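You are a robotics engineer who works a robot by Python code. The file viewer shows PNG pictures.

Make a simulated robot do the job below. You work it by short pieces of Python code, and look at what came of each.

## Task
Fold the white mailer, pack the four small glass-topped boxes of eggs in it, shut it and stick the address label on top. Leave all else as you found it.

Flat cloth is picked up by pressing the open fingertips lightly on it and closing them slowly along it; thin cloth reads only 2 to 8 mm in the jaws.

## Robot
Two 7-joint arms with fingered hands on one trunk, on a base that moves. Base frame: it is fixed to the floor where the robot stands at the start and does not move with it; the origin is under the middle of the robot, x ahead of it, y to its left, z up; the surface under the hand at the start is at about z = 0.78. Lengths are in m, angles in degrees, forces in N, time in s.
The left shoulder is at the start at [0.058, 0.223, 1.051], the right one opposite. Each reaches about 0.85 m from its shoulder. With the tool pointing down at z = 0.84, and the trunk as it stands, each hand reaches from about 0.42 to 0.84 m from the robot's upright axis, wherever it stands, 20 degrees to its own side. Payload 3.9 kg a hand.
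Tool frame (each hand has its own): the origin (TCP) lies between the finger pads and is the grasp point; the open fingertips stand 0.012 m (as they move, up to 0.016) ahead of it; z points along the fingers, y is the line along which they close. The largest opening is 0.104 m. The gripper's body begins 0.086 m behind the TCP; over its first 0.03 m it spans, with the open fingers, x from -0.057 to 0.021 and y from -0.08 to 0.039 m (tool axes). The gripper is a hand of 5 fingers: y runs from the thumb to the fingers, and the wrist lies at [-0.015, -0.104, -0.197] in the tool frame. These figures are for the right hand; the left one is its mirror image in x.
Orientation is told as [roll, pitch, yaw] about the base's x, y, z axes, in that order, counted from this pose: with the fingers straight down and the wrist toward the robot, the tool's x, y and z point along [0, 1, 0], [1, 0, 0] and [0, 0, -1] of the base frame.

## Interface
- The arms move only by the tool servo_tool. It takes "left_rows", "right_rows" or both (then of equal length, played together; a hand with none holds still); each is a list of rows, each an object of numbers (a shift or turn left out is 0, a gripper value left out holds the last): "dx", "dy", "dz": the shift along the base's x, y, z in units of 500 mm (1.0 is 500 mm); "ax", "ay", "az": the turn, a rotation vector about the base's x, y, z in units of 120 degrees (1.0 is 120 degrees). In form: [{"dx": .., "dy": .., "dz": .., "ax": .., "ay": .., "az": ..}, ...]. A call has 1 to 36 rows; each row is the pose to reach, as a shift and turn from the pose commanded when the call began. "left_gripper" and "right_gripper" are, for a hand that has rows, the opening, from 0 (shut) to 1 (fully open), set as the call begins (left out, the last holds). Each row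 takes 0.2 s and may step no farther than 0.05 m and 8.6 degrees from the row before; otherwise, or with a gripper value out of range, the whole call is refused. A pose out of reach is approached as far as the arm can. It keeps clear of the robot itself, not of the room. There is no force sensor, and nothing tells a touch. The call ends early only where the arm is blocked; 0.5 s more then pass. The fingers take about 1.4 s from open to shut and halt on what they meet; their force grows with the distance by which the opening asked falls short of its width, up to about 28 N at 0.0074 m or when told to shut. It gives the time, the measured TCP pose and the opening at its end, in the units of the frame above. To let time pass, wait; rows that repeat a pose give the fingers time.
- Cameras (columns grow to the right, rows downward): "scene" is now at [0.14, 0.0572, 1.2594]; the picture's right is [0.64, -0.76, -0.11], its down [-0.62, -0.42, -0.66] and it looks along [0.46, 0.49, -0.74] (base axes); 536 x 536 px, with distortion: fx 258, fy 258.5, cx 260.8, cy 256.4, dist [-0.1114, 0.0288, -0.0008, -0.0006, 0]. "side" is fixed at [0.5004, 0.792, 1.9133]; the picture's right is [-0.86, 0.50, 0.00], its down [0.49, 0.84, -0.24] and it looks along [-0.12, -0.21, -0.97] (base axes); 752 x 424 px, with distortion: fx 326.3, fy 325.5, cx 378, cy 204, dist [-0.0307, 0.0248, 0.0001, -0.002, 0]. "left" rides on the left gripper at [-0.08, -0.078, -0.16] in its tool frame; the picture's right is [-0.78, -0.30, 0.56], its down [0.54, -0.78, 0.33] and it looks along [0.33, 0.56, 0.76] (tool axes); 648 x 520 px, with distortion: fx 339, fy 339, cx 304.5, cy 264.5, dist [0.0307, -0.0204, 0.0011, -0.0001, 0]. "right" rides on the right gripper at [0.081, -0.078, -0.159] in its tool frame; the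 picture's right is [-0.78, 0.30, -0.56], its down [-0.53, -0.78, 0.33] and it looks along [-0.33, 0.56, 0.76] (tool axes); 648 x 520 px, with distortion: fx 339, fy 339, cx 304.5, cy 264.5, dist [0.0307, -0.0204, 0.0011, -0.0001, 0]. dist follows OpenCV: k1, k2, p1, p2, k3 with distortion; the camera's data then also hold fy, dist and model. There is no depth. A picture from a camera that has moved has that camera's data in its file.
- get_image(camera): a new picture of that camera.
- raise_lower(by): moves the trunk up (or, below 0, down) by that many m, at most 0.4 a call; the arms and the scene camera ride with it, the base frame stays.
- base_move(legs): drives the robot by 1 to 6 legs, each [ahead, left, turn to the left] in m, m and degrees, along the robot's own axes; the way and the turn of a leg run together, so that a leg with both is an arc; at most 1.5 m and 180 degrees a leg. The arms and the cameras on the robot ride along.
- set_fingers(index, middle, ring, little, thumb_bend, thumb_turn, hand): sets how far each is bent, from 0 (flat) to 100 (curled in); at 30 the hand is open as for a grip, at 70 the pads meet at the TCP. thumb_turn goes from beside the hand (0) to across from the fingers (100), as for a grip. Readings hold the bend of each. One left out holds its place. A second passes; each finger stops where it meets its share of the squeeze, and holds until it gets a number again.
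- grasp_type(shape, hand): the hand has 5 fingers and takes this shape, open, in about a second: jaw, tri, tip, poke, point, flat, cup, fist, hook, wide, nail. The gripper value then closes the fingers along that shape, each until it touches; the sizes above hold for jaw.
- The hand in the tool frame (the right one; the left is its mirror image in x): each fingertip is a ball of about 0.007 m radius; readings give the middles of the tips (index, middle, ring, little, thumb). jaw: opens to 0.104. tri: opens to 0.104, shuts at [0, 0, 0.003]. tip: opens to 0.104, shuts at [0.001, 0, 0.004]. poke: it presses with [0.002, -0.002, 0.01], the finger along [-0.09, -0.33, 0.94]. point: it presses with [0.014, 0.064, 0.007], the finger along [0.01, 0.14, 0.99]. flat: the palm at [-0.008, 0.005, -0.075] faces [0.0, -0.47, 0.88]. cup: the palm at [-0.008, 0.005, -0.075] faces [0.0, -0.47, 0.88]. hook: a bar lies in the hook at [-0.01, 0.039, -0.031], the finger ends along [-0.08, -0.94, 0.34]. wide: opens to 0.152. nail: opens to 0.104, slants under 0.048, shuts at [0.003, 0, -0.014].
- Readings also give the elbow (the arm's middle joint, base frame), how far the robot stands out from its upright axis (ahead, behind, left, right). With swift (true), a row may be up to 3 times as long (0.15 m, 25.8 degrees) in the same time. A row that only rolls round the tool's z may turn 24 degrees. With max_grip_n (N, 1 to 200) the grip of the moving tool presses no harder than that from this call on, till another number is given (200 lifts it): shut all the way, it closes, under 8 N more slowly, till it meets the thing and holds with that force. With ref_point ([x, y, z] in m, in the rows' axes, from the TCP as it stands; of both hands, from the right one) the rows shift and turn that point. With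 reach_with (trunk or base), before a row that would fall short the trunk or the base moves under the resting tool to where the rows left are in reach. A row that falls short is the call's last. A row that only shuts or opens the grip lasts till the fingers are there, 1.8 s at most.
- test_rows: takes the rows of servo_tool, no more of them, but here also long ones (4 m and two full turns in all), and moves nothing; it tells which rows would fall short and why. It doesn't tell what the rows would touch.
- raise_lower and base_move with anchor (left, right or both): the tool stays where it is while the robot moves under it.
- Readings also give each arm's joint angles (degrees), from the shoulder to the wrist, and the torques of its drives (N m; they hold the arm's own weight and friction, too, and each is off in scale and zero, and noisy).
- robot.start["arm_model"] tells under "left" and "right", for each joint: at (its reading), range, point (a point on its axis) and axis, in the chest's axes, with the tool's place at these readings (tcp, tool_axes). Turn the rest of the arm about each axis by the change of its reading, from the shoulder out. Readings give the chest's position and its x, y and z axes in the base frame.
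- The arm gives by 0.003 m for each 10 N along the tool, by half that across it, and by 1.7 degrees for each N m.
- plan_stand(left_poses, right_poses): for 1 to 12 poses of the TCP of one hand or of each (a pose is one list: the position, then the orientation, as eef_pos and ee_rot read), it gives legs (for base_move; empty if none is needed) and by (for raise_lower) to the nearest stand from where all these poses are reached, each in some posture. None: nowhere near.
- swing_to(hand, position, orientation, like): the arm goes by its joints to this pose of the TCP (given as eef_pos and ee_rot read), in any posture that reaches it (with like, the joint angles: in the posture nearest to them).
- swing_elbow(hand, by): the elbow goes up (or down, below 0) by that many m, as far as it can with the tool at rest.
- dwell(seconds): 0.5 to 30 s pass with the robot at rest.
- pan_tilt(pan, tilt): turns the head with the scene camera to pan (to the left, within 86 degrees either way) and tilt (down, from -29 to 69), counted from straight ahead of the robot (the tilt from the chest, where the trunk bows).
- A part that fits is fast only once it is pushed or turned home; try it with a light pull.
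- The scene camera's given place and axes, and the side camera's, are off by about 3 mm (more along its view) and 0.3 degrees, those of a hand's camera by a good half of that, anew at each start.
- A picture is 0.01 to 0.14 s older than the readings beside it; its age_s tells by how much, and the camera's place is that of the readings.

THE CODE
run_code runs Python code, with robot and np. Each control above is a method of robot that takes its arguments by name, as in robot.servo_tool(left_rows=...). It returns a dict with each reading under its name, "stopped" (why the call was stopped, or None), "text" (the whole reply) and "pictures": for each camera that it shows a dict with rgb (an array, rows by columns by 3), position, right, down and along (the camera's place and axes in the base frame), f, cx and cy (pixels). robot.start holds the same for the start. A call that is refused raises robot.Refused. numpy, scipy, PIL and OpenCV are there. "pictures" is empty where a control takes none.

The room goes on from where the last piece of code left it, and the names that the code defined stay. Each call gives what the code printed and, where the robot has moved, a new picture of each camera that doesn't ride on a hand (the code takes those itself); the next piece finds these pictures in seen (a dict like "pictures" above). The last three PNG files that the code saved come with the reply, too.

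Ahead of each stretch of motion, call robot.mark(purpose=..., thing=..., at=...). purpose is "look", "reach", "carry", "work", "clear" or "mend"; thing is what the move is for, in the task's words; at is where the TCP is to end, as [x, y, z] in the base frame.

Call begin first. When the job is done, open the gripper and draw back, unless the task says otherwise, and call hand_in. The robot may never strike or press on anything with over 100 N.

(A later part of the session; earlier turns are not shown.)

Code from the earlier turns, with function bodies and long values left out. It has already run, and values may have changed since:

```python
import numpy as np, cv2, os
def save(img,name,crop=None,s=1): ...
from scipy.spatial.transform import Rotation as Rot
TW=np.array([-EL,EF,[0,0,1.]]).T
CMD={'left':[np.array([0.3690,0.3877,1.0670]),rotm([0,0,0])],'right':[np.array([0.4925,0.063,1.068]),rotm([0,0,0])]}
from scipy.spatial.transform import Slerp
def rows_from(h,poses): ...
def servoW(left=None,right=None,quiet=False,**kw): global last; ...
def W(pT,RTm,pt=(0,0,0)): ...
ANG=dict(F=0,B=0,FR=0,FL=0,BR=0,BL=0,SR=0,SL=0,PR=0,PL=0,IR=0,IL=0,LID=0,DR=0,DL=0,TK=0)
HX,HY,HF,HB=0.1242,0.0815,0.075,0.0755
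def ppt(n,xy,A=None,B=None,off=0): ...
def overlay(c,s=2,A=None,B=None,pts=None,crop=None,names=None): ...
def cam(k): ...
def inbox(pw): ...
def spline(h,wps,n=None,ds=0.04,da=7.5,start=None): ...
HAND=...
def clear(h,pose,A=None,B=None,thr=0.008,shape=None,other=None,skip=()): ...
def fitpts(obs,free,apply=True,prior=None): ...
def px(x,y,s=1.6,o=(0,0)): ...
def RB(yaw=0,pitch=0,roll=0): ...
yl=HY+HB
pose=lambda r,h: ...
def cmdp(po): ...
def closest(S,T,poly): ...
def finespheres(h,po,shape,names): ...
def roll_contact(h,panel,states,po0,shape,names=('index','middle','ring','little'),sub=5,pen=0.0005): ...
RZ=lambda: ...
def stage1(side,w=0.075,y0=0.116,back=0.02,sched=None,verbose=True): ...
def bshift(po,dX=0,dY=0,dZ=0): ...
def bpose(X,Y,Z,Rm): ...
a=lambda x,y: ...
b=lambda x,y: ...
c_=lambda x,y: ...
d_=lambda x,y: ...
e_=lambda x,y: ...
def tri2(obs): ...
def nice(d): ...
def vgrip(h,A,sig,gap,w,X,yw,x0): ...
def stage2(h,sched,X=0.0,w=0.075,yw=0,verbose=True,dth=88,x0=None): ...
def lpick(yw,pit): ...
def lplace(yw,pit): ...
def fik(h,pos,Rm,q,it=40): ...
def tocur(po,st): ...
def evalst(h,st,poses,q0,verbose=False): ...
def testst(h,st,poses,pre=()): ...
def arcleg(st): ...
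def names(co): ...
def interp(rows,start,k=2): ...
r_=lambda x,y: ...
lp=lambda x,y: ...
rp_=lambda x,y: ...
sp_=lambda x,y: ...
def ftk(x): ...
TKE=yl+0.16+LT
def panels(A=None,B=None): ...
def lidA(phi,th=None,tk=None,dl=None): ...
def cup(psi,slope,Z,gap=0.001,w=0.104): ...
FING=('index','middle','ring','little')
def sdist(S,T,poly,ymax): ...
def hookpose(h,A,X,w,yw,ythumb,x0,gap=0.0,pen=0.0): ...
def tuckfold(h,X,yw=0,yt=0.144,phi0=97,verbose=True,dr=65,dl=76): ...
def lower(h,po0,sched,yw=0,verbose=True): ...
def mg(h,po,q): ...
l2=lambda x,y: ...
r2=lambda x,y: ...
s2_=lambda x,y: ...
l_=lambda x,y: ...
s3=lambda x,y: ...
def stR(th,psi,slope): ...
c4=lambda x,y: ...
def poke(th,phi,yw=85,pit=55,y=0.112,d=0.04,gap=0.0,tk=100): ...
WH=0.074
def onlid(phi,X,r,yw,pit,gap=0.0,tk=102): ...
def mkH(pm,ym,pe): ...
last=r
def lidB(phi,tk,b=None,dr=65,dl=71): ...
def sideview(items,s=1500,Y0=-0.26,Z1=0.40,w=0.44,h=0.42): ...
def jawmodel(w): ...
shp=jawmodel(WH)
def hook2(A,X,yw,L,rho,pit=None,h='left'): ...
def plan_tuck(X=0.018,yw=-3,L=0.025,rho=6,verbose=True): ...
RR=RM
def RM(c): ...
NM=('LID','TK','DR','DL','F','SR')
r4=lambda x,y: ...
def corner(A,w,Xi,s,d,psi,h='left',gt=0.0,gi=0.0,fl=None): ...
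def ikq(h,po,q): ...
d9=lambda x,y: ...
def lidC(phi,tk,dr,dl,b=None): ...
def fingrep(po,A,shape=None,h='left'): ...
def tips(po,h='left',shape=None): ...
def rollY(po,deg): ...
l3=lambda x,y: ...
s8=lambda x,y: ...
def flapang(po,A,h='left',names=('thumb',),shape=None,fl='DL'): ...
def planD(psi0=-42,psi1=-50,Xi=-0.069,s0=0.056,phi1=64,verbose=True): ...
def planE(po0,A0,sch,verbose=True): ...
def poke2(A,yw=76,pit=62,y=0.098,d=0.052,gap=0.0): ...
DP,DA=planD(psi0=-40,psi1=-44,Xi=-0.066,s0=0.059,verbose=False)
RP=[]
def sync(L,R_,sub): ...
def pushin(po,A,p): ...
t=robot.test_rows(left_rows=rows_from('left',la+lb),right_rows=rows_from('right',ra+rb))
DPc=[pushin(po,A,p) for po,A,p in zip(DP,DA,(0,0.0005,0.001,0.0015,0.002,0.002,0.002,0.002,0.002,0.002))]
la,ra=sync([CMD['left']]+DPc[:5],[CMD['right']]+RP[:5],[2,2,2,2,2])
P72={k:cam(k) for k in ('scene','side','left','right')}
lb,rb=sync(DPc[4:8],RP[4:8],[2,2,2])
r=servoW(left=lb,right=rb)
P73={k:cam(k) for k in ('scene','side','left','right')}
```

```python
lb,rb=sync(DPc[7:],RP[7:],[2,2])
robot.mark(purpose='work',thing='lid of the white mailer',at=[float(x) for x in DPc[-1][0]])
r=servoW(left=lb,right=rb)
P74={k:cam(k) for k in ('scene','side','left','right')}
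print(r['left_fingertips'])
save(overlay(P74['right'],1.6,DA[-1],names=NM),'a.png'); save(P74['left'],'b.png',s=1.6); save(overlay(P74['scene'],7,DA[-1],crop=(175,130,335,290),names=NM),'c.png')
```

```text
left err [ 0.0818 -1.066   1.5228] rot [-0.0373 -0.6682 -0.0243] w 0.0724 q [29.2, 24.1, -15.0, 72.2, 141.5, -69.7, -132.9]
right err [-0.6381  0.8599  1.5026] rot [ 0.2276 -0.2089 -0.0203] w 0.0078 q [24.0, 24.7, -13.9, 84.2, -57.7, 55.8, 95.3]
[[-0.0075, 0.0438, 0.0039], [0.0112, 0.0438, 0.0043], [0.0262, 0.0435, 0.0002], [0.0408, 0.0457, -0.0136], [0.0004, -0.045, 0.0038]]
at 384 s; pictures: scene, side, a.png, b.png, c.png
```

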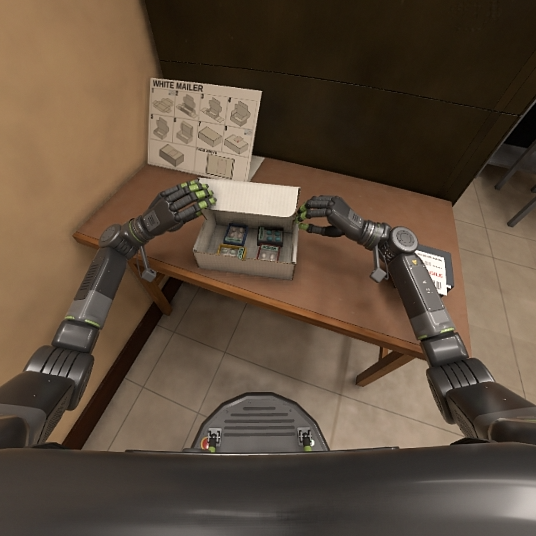

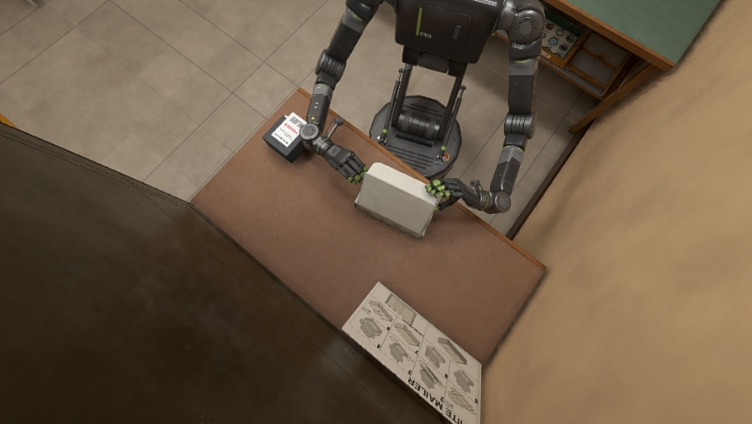

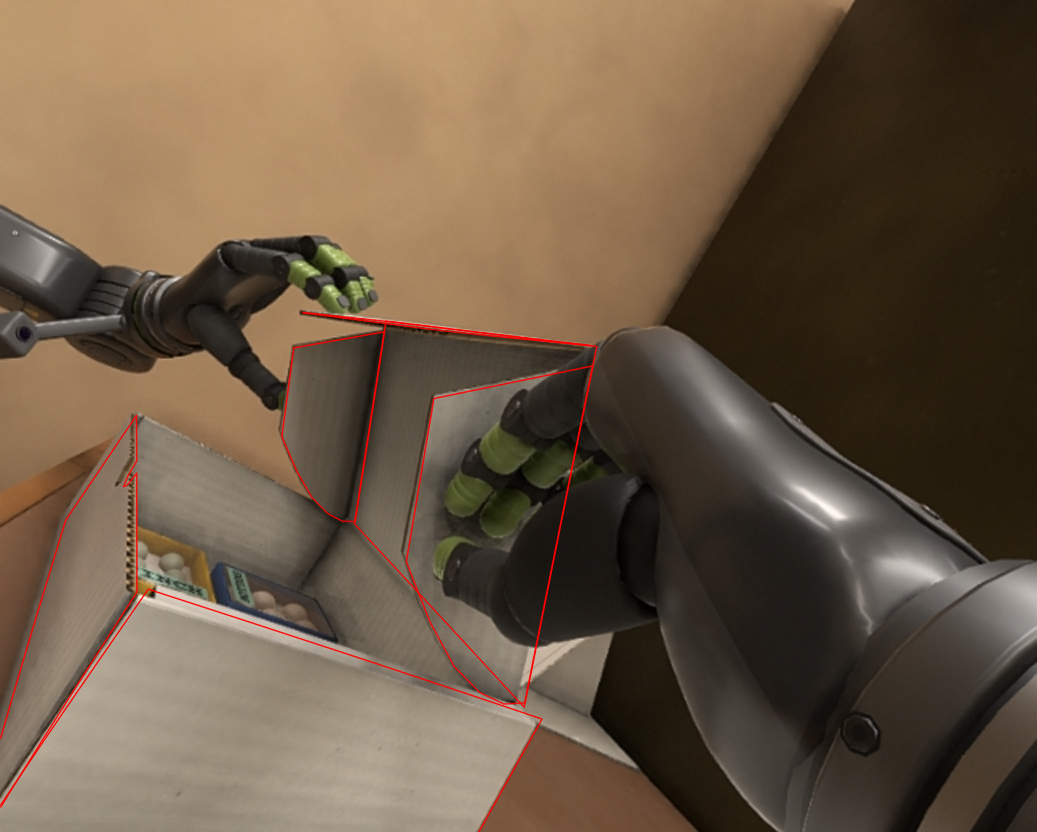

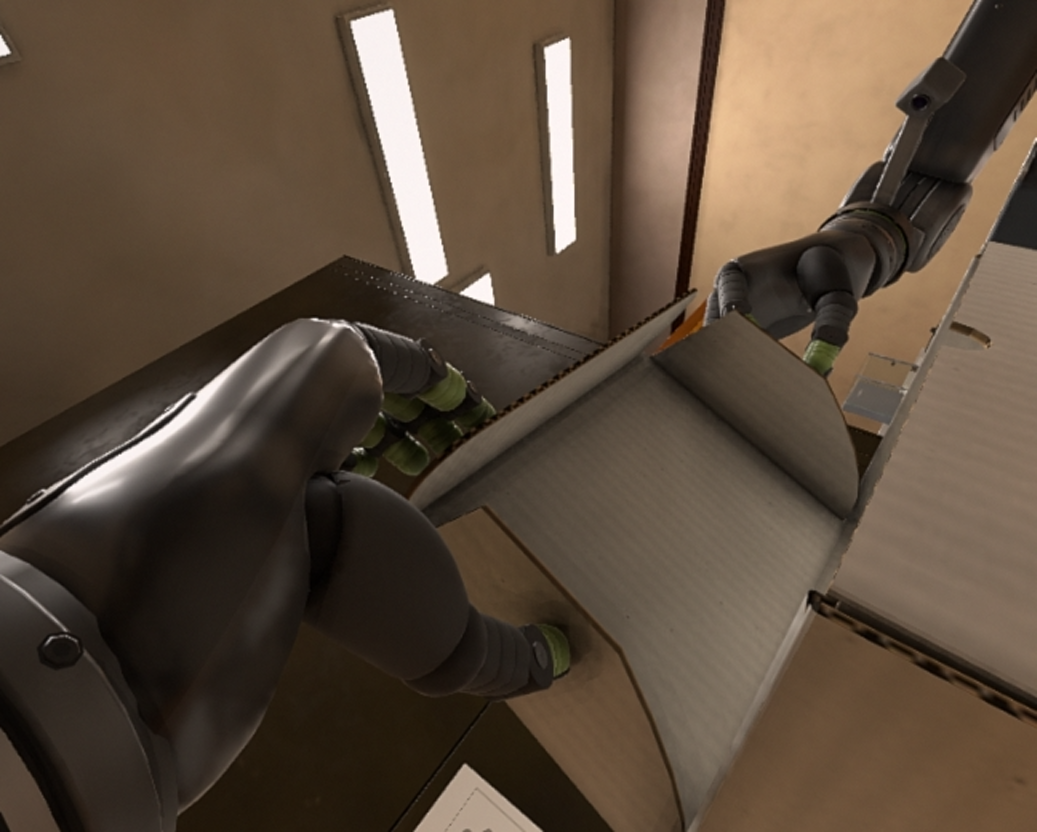

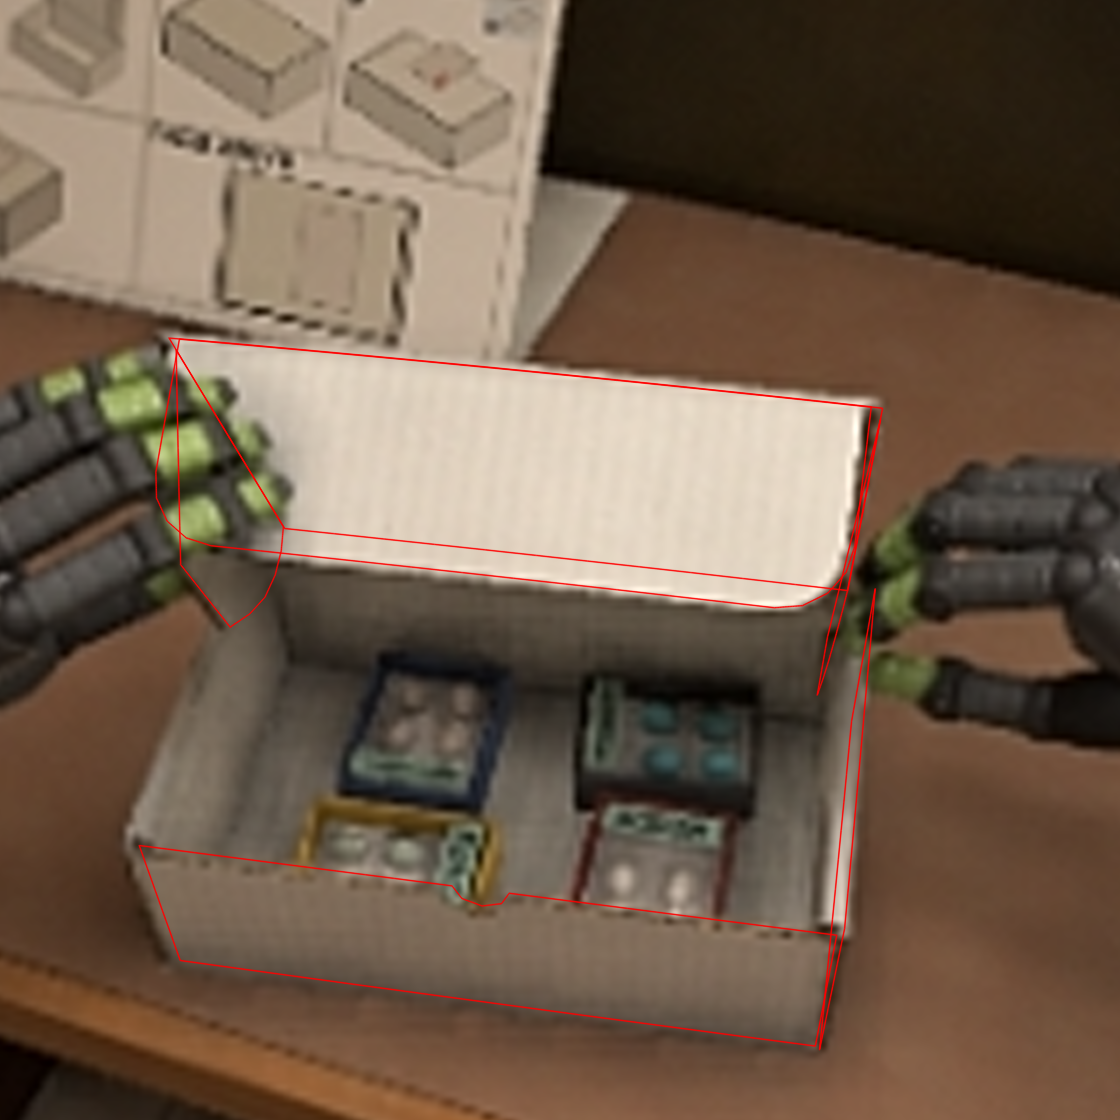

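```python
A64=lidC(64,95,97,97)
def onback(A,X,r_,Rm,gap=0.0):
    po=W(ppt('LID',(X,yl+r_),A,off=-0.012),Rm,(0,0,0.003))
    for _ in range(5):
        S,lab=finespheres('right',po,'jaw008',FING+('thumb',)); dd,q_,n,i=closest(S,*panels(A)['LID']); po=(po[0]-TW@(n*(dd-gap)),po[1])
    return po
Rk=TW.T@DP[-1][1]; Re=RR(-14,68,39); sl=Slerp([0,1],Rot.from_matrix([Rk,Re]))
sch=[(59,95,Rk),(58,95.5,sl(0.33).as_matrix()),(57.5,96,sl(0.66).as_matrix()),(57,96.5,Re),(50,99,RR(-11,65,35)),(43,101,RR(-8,62,30)),(36,103,RR(-6,61,26)),(30,104,RR(-5,61,24)),(24,104,RR(-5,61,24)),(19,102,RR(-5,61,24))]
EP,EA=planE(DP[-1],A64,sch)
print(flapang(EP[1],EA[1]))
RA=RB(82,24,0)
an0=onback(EA[4],-0.015,0.062,RA)
stR=[(A,RA) for A in EA[4:]]+[(lidC(ph,tk,88,88),RA) for ph,tk in ((12,99),(6,95),(0,90))]
AP,info=roll_contact('right','LID',stR,an0,'jaw008',names=FING+('thumb',),pen=0.0)
for (A,_),po,(q_,n,lb),lp in zip(stR,AP,info,EP[4:]+[EP[-1]]*3): print(round(180-A['B']-A['LID']),np.round(inbox(po[0]),3),lb,round(q_[0]*1000),round((q_[1]-yl)*1000),nice(clear('right',po,A,thr=0.012,other=lp)))
A59=lidC(59,95,97,97); rp59,_=poke2(A59)
w1=bpose(0.148,0.008,0.142,RB(78,52,0)); w2=bpose(0.140,0.062,0.158,RB(80,40,0)); w3=bpose(0.06,0.074,0.148,RB(82,28,0)); w4=onback(EA[4],-0.013,0.062,RA,gap=0.006)
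rr=spline('right',[w1,w2,w3,w4,an0],ds=0.03,da=7,start=rp59); print(len(rr))
for po in rr: print(np.round(inbox(po[0]),3),nice(clear('right',po,lidC(58,95,86,86),thr=0.012)))
```

```text
64 95 (array([-0.071, -0.037,  0.201]), array([-0.118, -0.005,  0.132])) [(0, 0, -71, 51), (2, 0, -80, 37)] tip [-0.046  0.187] {'thumb-DL': 0}
59 95 (array([-0.071, -0.047,  0.19 ]), array([-0.118, -0.014,  0.122])) [(0, 0, -71, 51), (1, 0, -80, 36)] tip [-0.055  0.175] {'thumb-DL': -8}
58 96 (array([-0.069, -0.048,  0.188]), array([-0.127, -0.035,  0.122])) [(0, 0, -69, 50), (2, 0, -80, 36)] tip [-0.057  0.172] {'thumb-DL': 4}
58 96 (array([-0.068, -0.048,  0.187]), array([-0.131, -0.057,  0.126])) [(0, 0, -68, 49), (3, 0, -80, 37)] tip [-0.057  0.17 ] {}
57 96 (array([-0.066, -0.048,  0.186]), array([-0.128, -0.079,  0.132])) [(0, 0, -66, 48), (4, 0, -79, 38)] tip [-0.058  0.169] {}
50 99 (array([-0.066, -0.058,  0.169]), array([-0.122, -0.094,  0.111])) [(0, 0, -66, 47), (3, 0, -80, 37)] tip [-0.066  0.149] {}
43 101 (array([-0.066, -0.066,  0.151]), array([-0.115, -0.108,  0.09 ])) [(0, 0, -66, 45), (1, 0, -80, 37)] tip [-0.072  0.129] {}
36 103 (array([-0.066, -0.073,  0.133]), array([-0.109, -0.116,  0.068])) [(0, 0, -66, 44), (0, 0, -81, 36)] tip [-0.075  0.109] {}
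30 104 (array([-0.066, -0.077,  0.117]), array([-0.106, -0.12 ,  0.051])) [(0, 0, -66, 43), (0, 0, -81, 36)] tip [-0.077  0.092] {}
24 104 (array([-0.066, -0.081,  0.101]), array([-0.106, -0.124,  0.035])) [(1, 0, -66, 42), (0, 0, -81, 35)] tip [-0.078  0.075] {}
19 102 (array([-0.066, -0.085,  0.088]), array([-0.106, -0.128,  0.022])) [(2, 0, -66, 41), (0, 0, -81, 35)] tip [-0.079  0.062] {'index-F': 5, 'middle-F': 12}
(96.0, 58, 90, ('thumb', 0))
57 [-0.014  0.06   0.138] ('thumb', 0) -4 59 {'thumb-LID': 0, 'index-LID': 3}
50 [-0.014  0.054  0.134] ('thumb', 0) -4 58 {'thumb-LID': 0, 'index-LID': 4}
43 [-0.014  0.049  0.129] ('thumb', 0) -4 57 {'thumb-LID': 0, 'index-LID': 5}
36 [-0.014  0.044  0.124] ('thumb', 0) -4 56 {'thumb-LID': 0, 'index-LID': 6}
30 [-0.014  0.041  0.119] ('thumb', 0) -4 55 {'thumb-LID': 0, 'index-LID': 7}
24 [-0.014  0.038  0.114] ('thumb', 0) -4 54 {'thumb-LID': 0, 'index-LID': 7}
19 [-0.014  0.036  0.109] ('thumb', 0) -4 53 {'thumb-LID': 0, 'index-LID': 8}
12 [-0.014  0.035  0.103] ('thumb', 0) -4 52 {'thumb-LID': 0, 'index-LID': 8, 'middle-LID': 11}
6 [-0.014  0.034  0.098] ('thumb', 0) -4 51 {'thumb-LID': 0, 'index-LID': 9, 'middle-LID': 10}
0 [-0.014  0.033  0.093] ('thumb', 0) -4 50 {'thumb-LID': 0, 'index-LID': 9, 'middle-LID': 8}
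9
[0.143 0.    0.137] {'index-DR': 6, 'middle-DR': 10}
[0.151 0.02  0.147] {}
[0.147 0.052 0.157] {}
[0.128 0.067 0.157] {}
[0.099 0.072 0.154] {}
[0.068 0.074 0.149] {}
[0.037 0.075 0.146] {}
[0.005 0.074 0.144] {}
[-0.014  0.06   0.138] {'thumb-LID': -1, 'index-LID': 2}
at 384 s; pictures: none, as the robot has not moved
```

```python
an0=onback(EA[4],-0.015,0.067,RA); w4=onback(EA[4],-0.012,0.067,RA,gap=0.005); an0c=onback(EA[4],-0.015,0.067,RA,gap=-0.001)
w2=bpose(0.140,0.060,0.160,RB(80,40,0)); w3=bpose(0.06,0.072,0.152,RB(82,28,0))
EPc=[pushin(po,A,p) for po,A,p in zip(EP,EA,(0.002,0.002,0.002,0.002,0.002,0.0022,0.0025,0.003,0.003,0.003,0.003))]
l1,r1=sync([CMD['left'],EPc[1]],[CMD['right'],rp59],[2])
r2_=spline('right',[w1,w2,w3,w4],n=10,ds=0.03,da=7,start=rp59)+[an0c]
l2_,_=sync(EPc[1:5],EPc[1:5],[3,3,3]); 
print(len(r2_),len(l2_))
for po in r2_: 
    c_=nice(clear('right',po,lidC(58,95,86,86),thr=0.008))
    if c_: print(np.round(inbox(po[0]),3),c_)
L=l1+l2_; R_=r1+r2_; L+=[L[-1]]*(len(R_)-len(L))
t=robot.test_rows(left_rows=rows_from('left',L),right_rows=rows_from('right',R_)); print(t['text'][:30])
assert 'every row is in reach' in t['text']
robot.mark(purpose='work',thing='lid of the white mailer',at=[float(x) for x in an0c[0]])
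r=servoW(left=L,right=R_)
P75={k:cam(k) for k in ('scene','side','left','right')}
print(r['left_fingertips'])
save(overlay(P75['right'],1.6,EA[4],names=NM),'a.png'); save(overlay(P75['left'],1.6,EA[4],names=NM),'b.png'); save(overlay(P75['scene'],7,EA[4],crop=(175,130,335,290),names=NM),'c.png')
```

```text
11 9
[ 0.141 -0.001  0.135] {'index-DR': 5}
[-0.011  0.061  0.145] {'thumb-LID': 4, 'index-LID': 7}
[-0.014  0.056  0.141] {'thumb-LID': -2, 'index-LID': 1}
every row is in reach
left fin
left err [ 1.1471 -1.7302  2.0367] rot [ 0.2697 -0.2044  0.0176] w 0.0709 q [29.5, 54.3, -55.0, 123.7, 135.3, 28.8, -122.4]
right err [0.483  0.5309 0.7878] rot [ 0.013  -0.1996  0.3208] w 0.0074 q [62.6, 14.5, -46.6, 63.4, -90.4, 57.9, 131.1]
[[-0.0062, 0.0437, 0.0044], [0.0112, 0.0438, 0.0043], [0.0262, 0.0435, 0.0002], [0.0408, 0.0457, -0.0136], [0.0004, -0.045, 0.0038]]
at 388 s; pictures: scene, side, a.png, b.png, c.png
```

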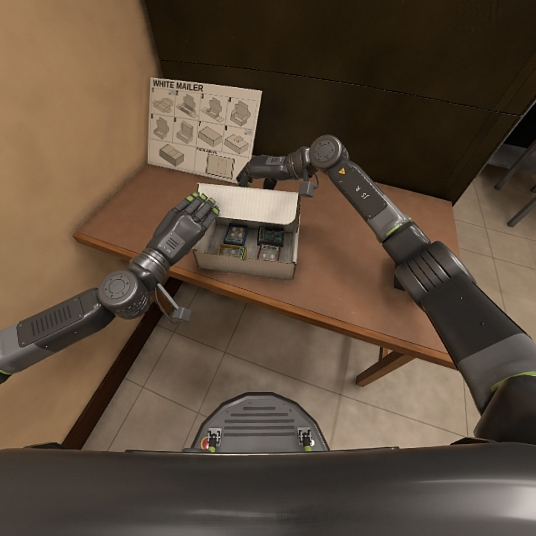

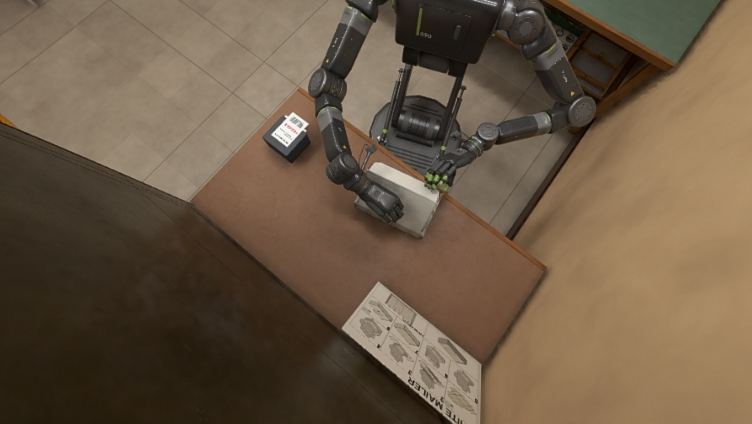

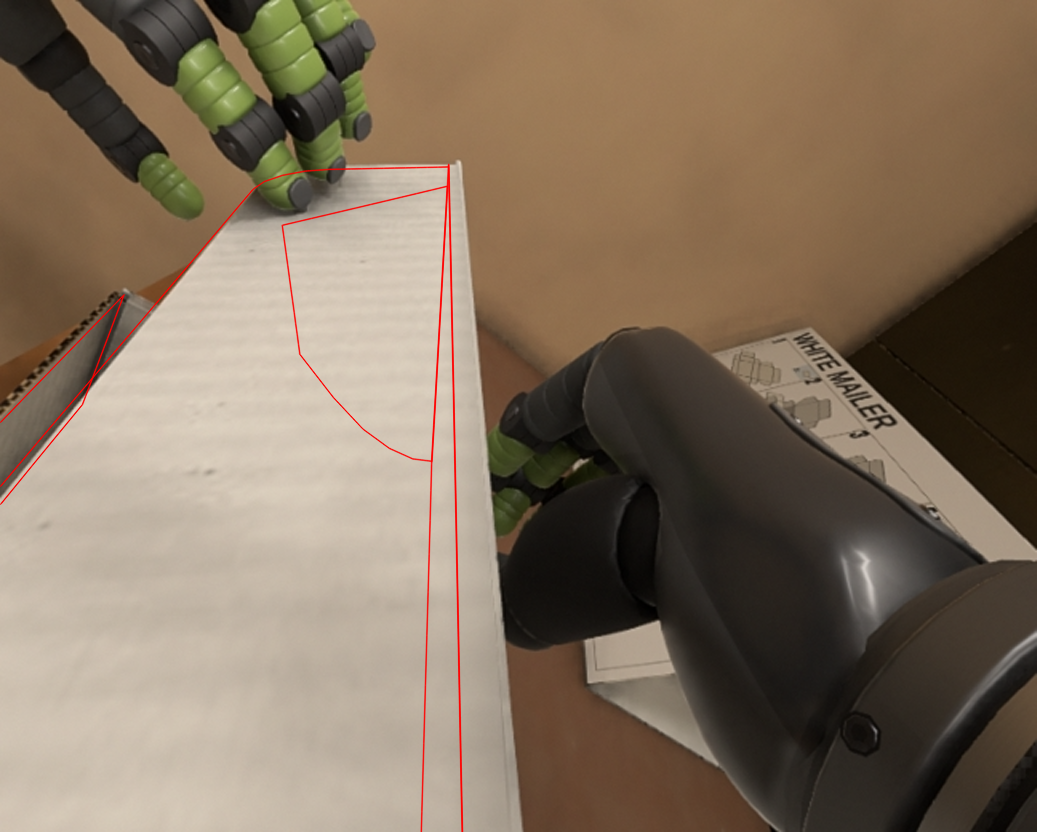

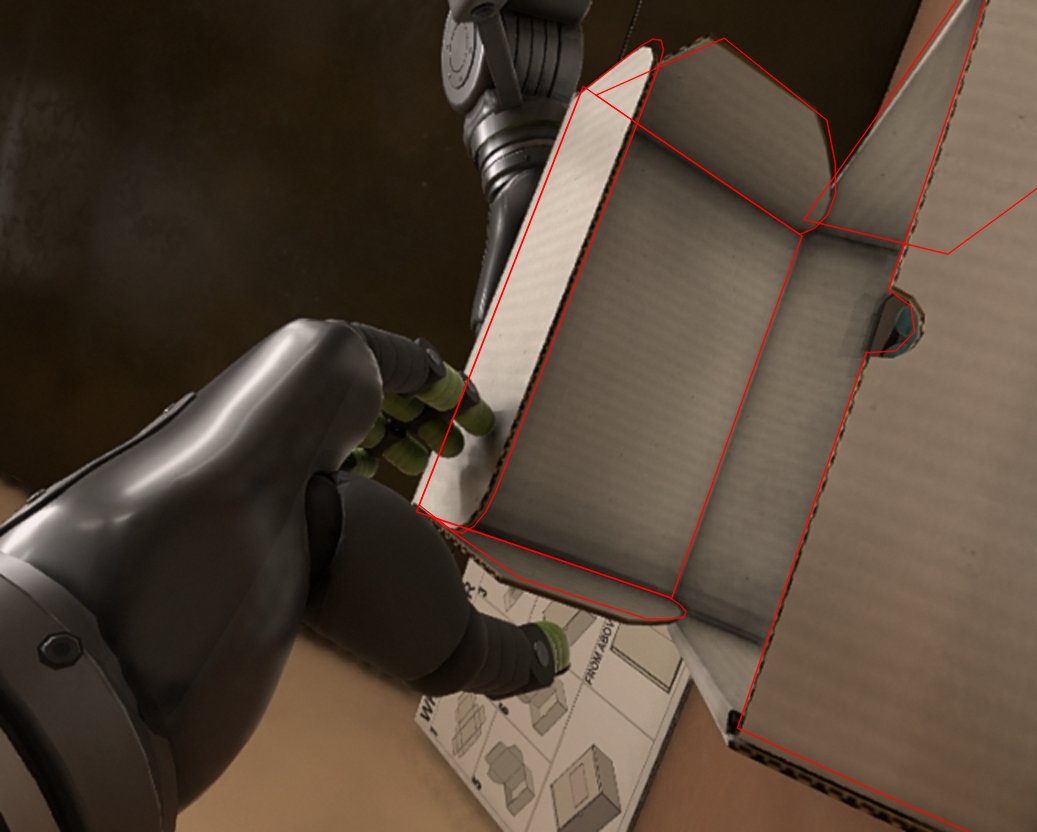

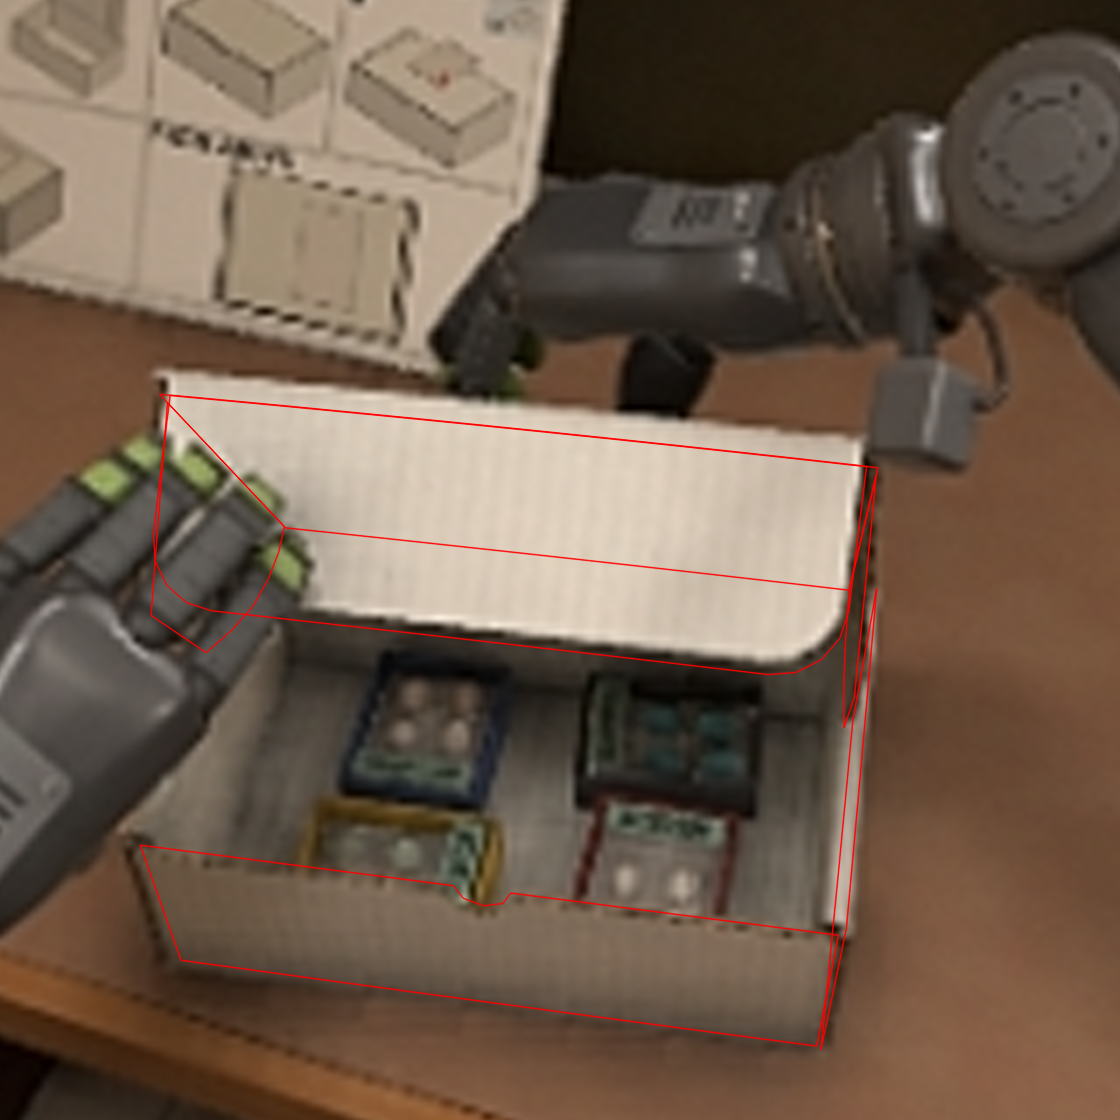

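```python
print('elbows',np.round(np.array(last['left_elbow'])@TW,3),np.round(np.array(last['right_elbow'])@TW,3)); print(last['right_fingertips'])
save(P75['left'],'a.png',crop=(240,0,648,520),s=2.6); save(P75['right'],'b.png',crop=(0,60,360,360),s=3); save(P75['scene'],'c.png',crop=(185,170,315,290),s=9)
```

```text
elbows [-0.706 -0.067  0.978] [-0.049  0.378  1.008]
[[0.0058, 0.0112, 0.0041], [-0.011, 0.011, 0.0036], [-0.0278, 0.012, 0.0008], [-0.0417, 0.0142, -0.0117], [0.0001, -0.0118, 0.0032]]
at 388 s; pictures: a.png, b.png, c.png
```

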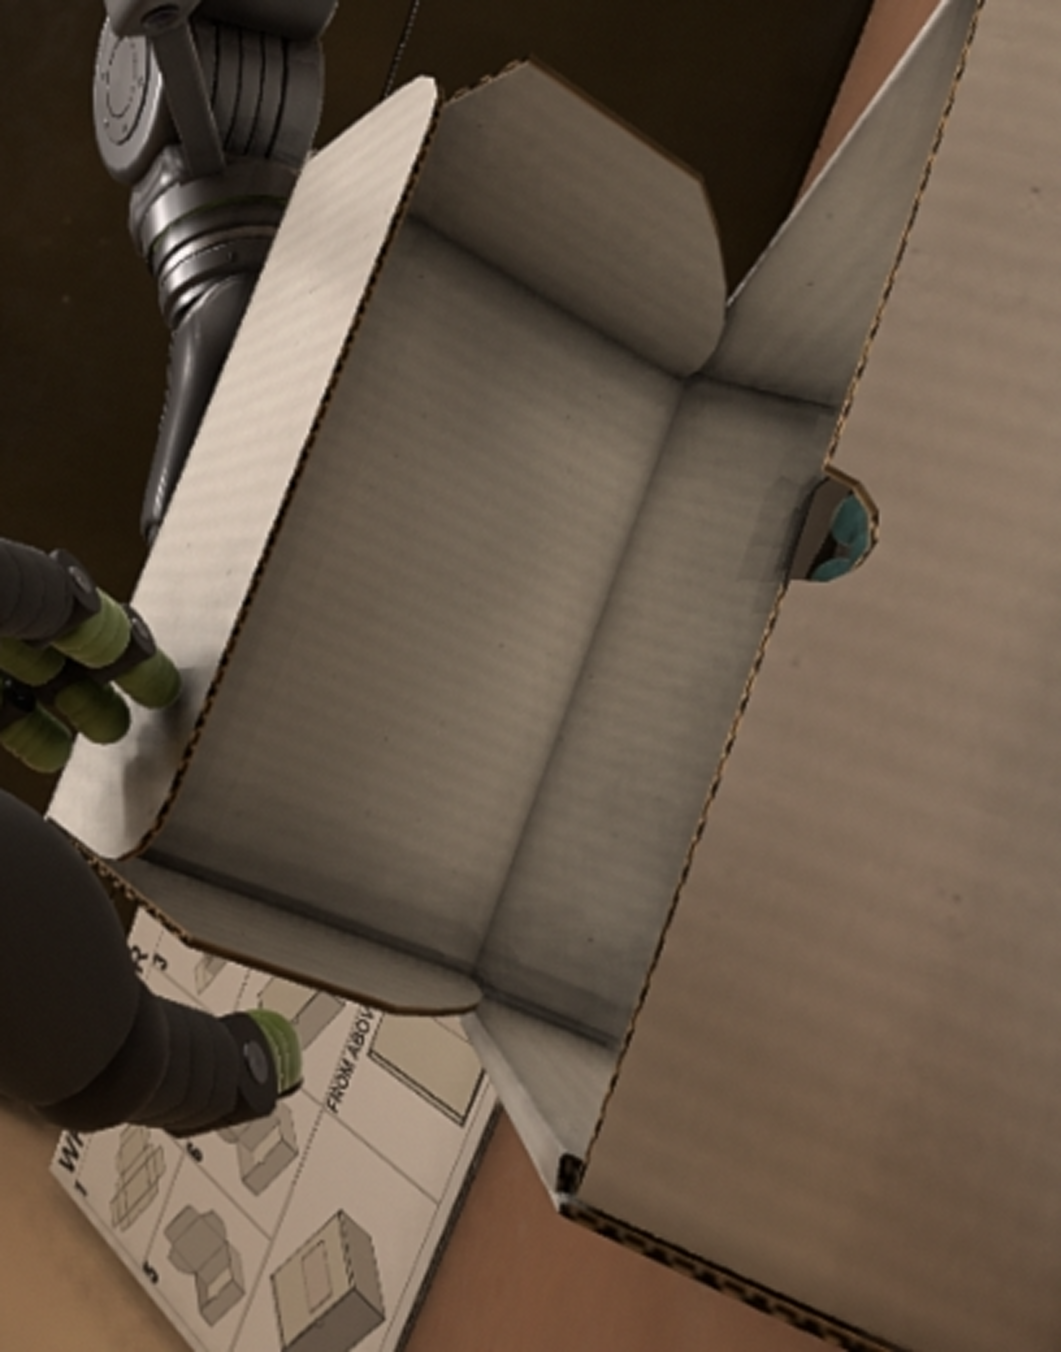

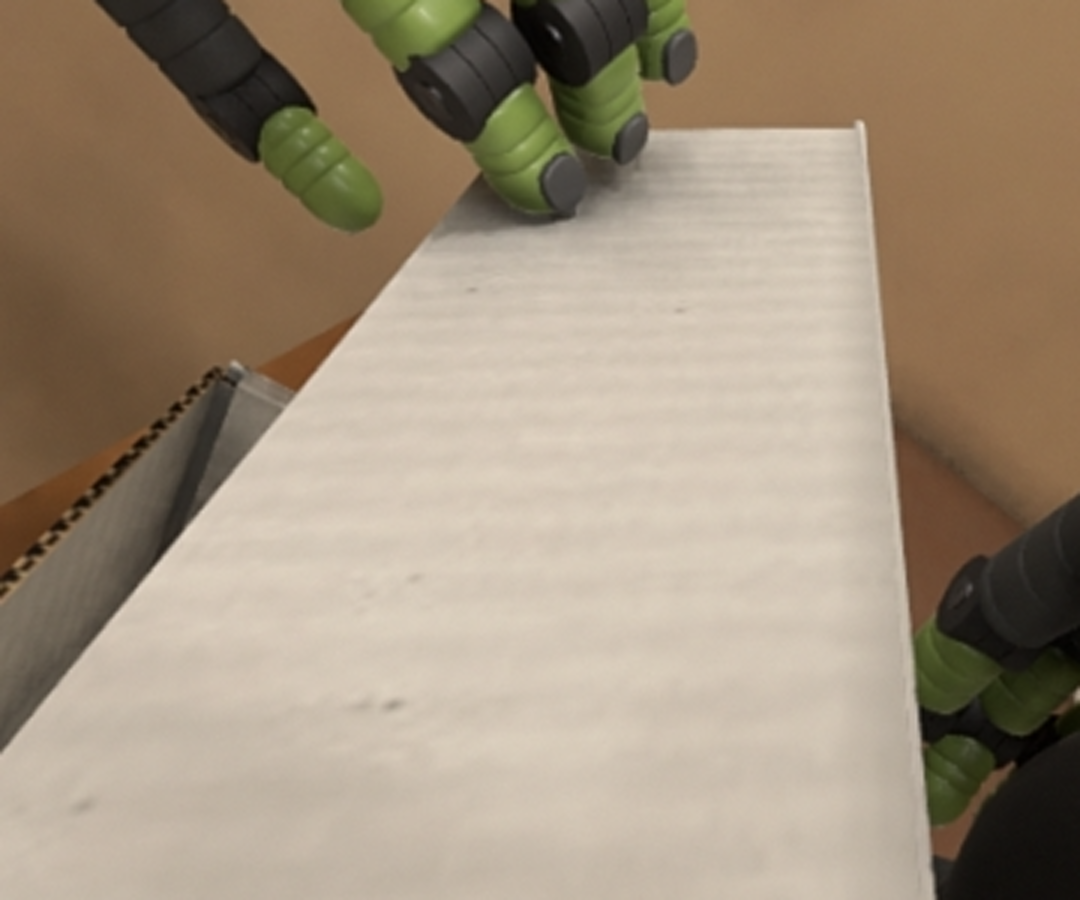

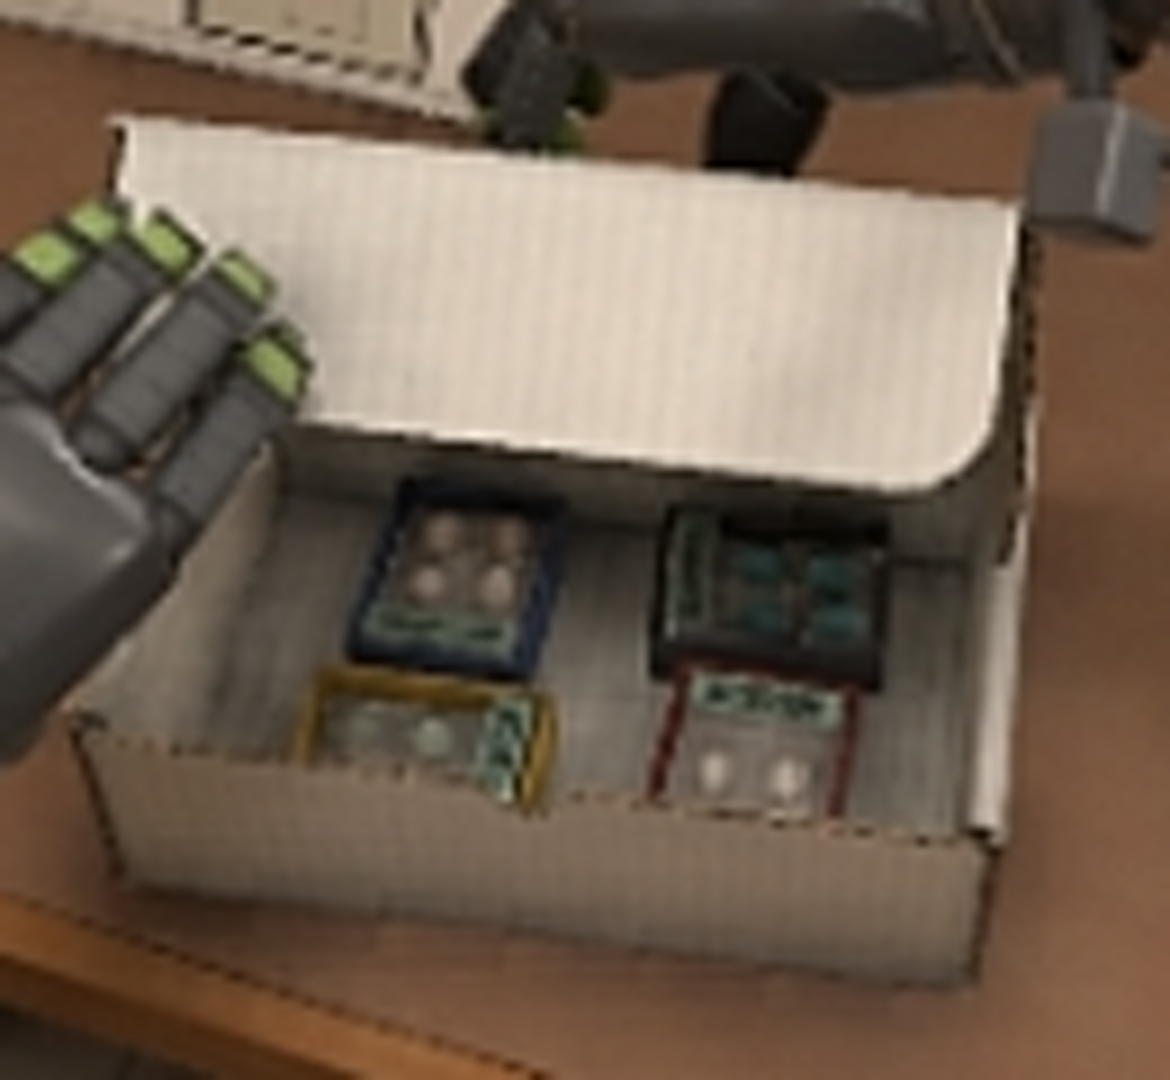

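```python
cr_,cl_,cs_=P75['right'],P75['left'],P75['scene']; la_=lambda x,y:px(x,y,2.6,(240,0)); rb_=lambda x,y:px(x,y,3,(0,60)); s9=lambda x,y:px(x,y,9,(185,170))
ANG.update(lidC(59,96,87,87))
E2=((-0.09,TKE),(0.09,TKE)); CR=((-0.11,yl+0.16),(0.11,yl+0.16)); FT=((-0.12,-HY-HF),(0.12,-HY-HF))
obs=[(cl_,la_(530,60),'DR',(0.18,yl+0.130)),(cl_,la_(701,181),'DR',(0.18,yl+0.068)),(cl_,la_(690,375),'LID',(0.1142,yl)),(cl_,la_(478,975),'LID',(-0.1142,yl)),(cl_,la_(47,818),'LID',(-0.1142,yl+0.16)),(cl_,la_(308,152),'LID',(0.1142,yl+0.16)),
     (cl_,la_(186,940),'DL',(-0.18,yl+0.130)),(cl_,la_(400,1011),'DL',(-0.18,yl+0.068)),(cl_,la_(400,210),'TK',*E2),(cl_,la_(230,650),'TK',*E2),(cl_,la_(900,255),'F',*FT),(cl_,la_(660,950),'F',*FT),
     (cr_,rb_(861,123),'LID',(-0.1142,yl+0.16)),(cr_,rb_(920,720),'LID',*CR),(cr_,rb_(430,237),'TK',*E2),(cr_,rb_(100,637),'TK',*E2),(cr_,rb_(222,368),'F',(-0.1225,-HY-HF)),(cr_,rb_(60,530),'F',*FT),
     (cs_,s9(110,118),'LID',(-0.1142,yl+0.16)),(cs_,s9(1025,205),'LID',(0.1142,yl+0.16)),(cs_,s9(600,456),'TK',*E2),(cs_,s9(995,848),'F',(0.1225,-HY-HF)),(cs_,s9(72,735),'F',(-0.1225,-HY-HF)),(cs_,s9(972,990),'F',(0.1225,-HY)),(cs_,s9(122,880),'F',(-0.1225,-HY))]
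fitpts(obs,['u','v','yaw','B','LID','TK','DR','DL','F'],prior=[5,5,2,2,20,20,10,20,2])
print('phi',180-ANG['B']-ANG['LID'])
print(fingrep(pose(last,'left'),ANG),nice(clear('right',pose(last,'right'),ANG,thr=0.015)))
print(HAND['jaw008']['thumb'][0],HAND['jaw008']['index'][0])
```

```text
{'u': -0.4288, 'v': 0.4901, 'yaw': 11.5996, 'B': 92.538, 'LID': 27.4482, 'TK': 101.1432, 'DR': 90.1935, 'DL': 85.7702, 'F': 88.167} res [-1.5 -1.3  1.7  1.4 -2.9  0.4 -3.9 -1.  -2.1  2.3  0.5 -3.8  1.3  0.8  1.6  0.4  2.   2.2  0.5  0.5  1.3 -2.2 -0.5  1.3  1.6 -0.5 -0.  -0.1  0.6  0.7  2.   1.5  0.1 -0.7  0.1  1.9 -0.2 -1.3  0.2
  2.1  0.1]
phi 60.01388858998491
[('i', 0, 0, -66, 52), ('m', 4, 0, -78, 42), ('r', 13, 0, -90, 33), ('l', 31, 0, -101, 30)] {'thumb-LID': 1, 'index-LID': 4}
[ 0.     -0.0115  0.0027  0.008 ] [0.006  0.011  0.0037 0.007 ]
at 388 s; pictures: none, as the robot has not moved
```

```python
def lidD(phi,tk,b=92): return lidC(phi,tk,88,88,b)
nowL=pose(last,'left')
sch=[(52,103,RR(-11,65,35)),(44,105,RR(-8,62,30)),(37,107,RR(-6,61,26)),(30,108,RR(-5,61,24)),(24,108,RR(-5,61,24)),(19,105,RR(-5,61,24))]
st=[(dict(ANG),TW.T@CMD['left'][1])]+[(lidD(ph,tk),Rm) for ph,tk,Rm in sch]
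FP,info=roll_contact('left','TK',st,(nowL[0],CMD['left'][1]),shp,names=FING,pen=0.0); FA=[s_[0] for s_ in st]
stR=[(A,RA) for A in FA]+[(lidD(ph,tk),RA) for ph,tk in ((12,99),(6,95),(0,90))]
GP,infoR=roll_contact('right','LID',stR,CMD['right'],'jaw008',names=FING+('thumb',),pen=0.0)
for A,po,pr in zip(FA,FP,GP): print(round(180-A['B']-A['LID']),round(A['TK']),tips(po),[x[1:] for x in fingrep(po,A)[:2]],'tip',np.round(inbox(TW@ppt('TK',(0,TKE),A,off=-0.002))[1:],4),{k:v for k,v in clear('left',po,A,shape=shp,thr=0.015,other=pr).items() if not k.endswith(('TK','FL','IL','BL'))},np.round(inbox(pr[0]),3))
print('front top inner',np.round(inbox(TW@ppt('F',(0,-HY-HF)))[1:],4))
FPc=[pushin(po,A,p) for po,A,p in zip(FP,FA,(0.002,0.0025,0.003,0.003,0.0035,0.0035,0.003))]
def pushlid(po,A,p): n=panels(A)['LID'][0][:3,2]; return (po[0]+TW@n*p,po[1])
GPc=[pushlid(po,A,0.0018) for po,(A,_) in zip(GP,stR)]
L,R_=sync([CMD['left']]+FPc[1:5],[CMD['right']]+GPc[1:5],[2,2,2,2])
t=robot.test_rows(left_rows=rows_from('left',L+FPc[5:]),right_rows=rows_from('right',R_+GPc[5:7])); print(t['text'][:30])
assert 'every row is in reach' in t['text']
robot.mark(purpose='work',thing='lid and tuck of the white mailer',at=[float(x) for x in FPc[4][0]])
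r=servoW(left=L,right=R_)
P76={k:cam(k) for k in ('scene','side','left','right')}
print(r['left_fingertips'],r['right_fingertips'],np.round(np.array(last['left_elbow'])@TW,3))
save(overlay(P76['right'],1.6,FA[4],names=NM),'a.png'); save(overlay(P76['left'],1.6,FA[4],names=NM),'b.png'); save(overlay(P76['scene'],7,FA[4],crop=(175,130,335,290),names=NM),'c.png')
```

```text
60 101 (array([-0.065, -0.047,  0.187]), array([-0.128, -0.078,  0.132])) [(0, 0, -65, 52), (4, 0, -78, 42)] tip [-0.0534  0.1716] {} [-0.014  0.057  0.141]
52 103 (array([-0.065, -0.058,  0.168]), array([-0.122, -0.095,  0.11 ])) [(0, 0, -65, 50), (3, 0, -79, 41)] tip [-0.0632  0.151 ] {} [-0.014  0.051  0.136]
44 105 (array([-0.065, -0.068,  0.148]), array([-0.114, -0.109,  0.087])) [(0, 0, -65, 49), (1, 0, -80, 40)] tip [-0.0703  0.1292] {} [-0.014  0.044  0.131]
37 107 (array([-0.065, -0.074,  0.13 ]), array([-0.108, -0.117,  0.066])) [(0, 0, -65, 48), (0, 0, -81, 40)] tip [-0.0736  0.1098] {} [-0.014  0.04   0.126]
30 108 (array([-0.065, -0.079,  0.113]), array([-0.105, -0.122,  0.046])) [(1, 0, -65, 46), (0, 0, -80, 39)] tip [-0.0755  0.0906] {} [-0.014  0.036  0.12 ]
24 108 (array([-0.065, -0.083,  0.097]), array([-0.105, -0.126,  0.031])) [(2, 0, -65, 45), (0, 0, -80, 38)] tip [-0.0763  0.0744] {'index-F': 14} [-0.014  0.033  0.115]
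19 105 (array([-0.065, -0.086,  0.084]), array([-0.105, -0.129,  0.017])) [(2, 0, -65, 45), (0, 0, -80, 38)] tip [-0.0791  0.0611] {'thumb-table': 13, 'index-F': 1, 'middle-F': 7} [-0.014  0.031  0.11 ]
front top inner [-0.0839  0.075 ]
every row is in reach
left fin
left err [-0.2999 -3.6744 -1.3046] rot [ 0.1438 -0.0973 -0.292 ] w 0.0712 q [10.3, 43.1, -51.2, 118.9, 110.0, 39.3, -103.3]
right err [1.5119 2.2193 3.551 ] rot [ 0.3713 -0.0759  0.1584] w 0.0062 q [58.6, 16.6, -47.8, 69.7, -92.3, 55.2, 133.6]
[[-0.0058, 0.0423, 0.0042], [0.0112, 0.0438, 0.0043], [0.0262, 0.0435, 0.0002], [0.0408, 0.0457, -0.0136], [0.0004, -0.045, 0.0038]] [[0.0058, 0.0112, 0.0041], [-0.011, 0.011, 0.0036], [-0.0278, 0.012, 0.0008], [-0.0417, 0.0142, -0.0117], [-0.001, -0.0114, 0.0026]] [-0.645 -0.101  0.91 ]
at 390 s; pictures: scene, side, a.png, b.png, c.png
```

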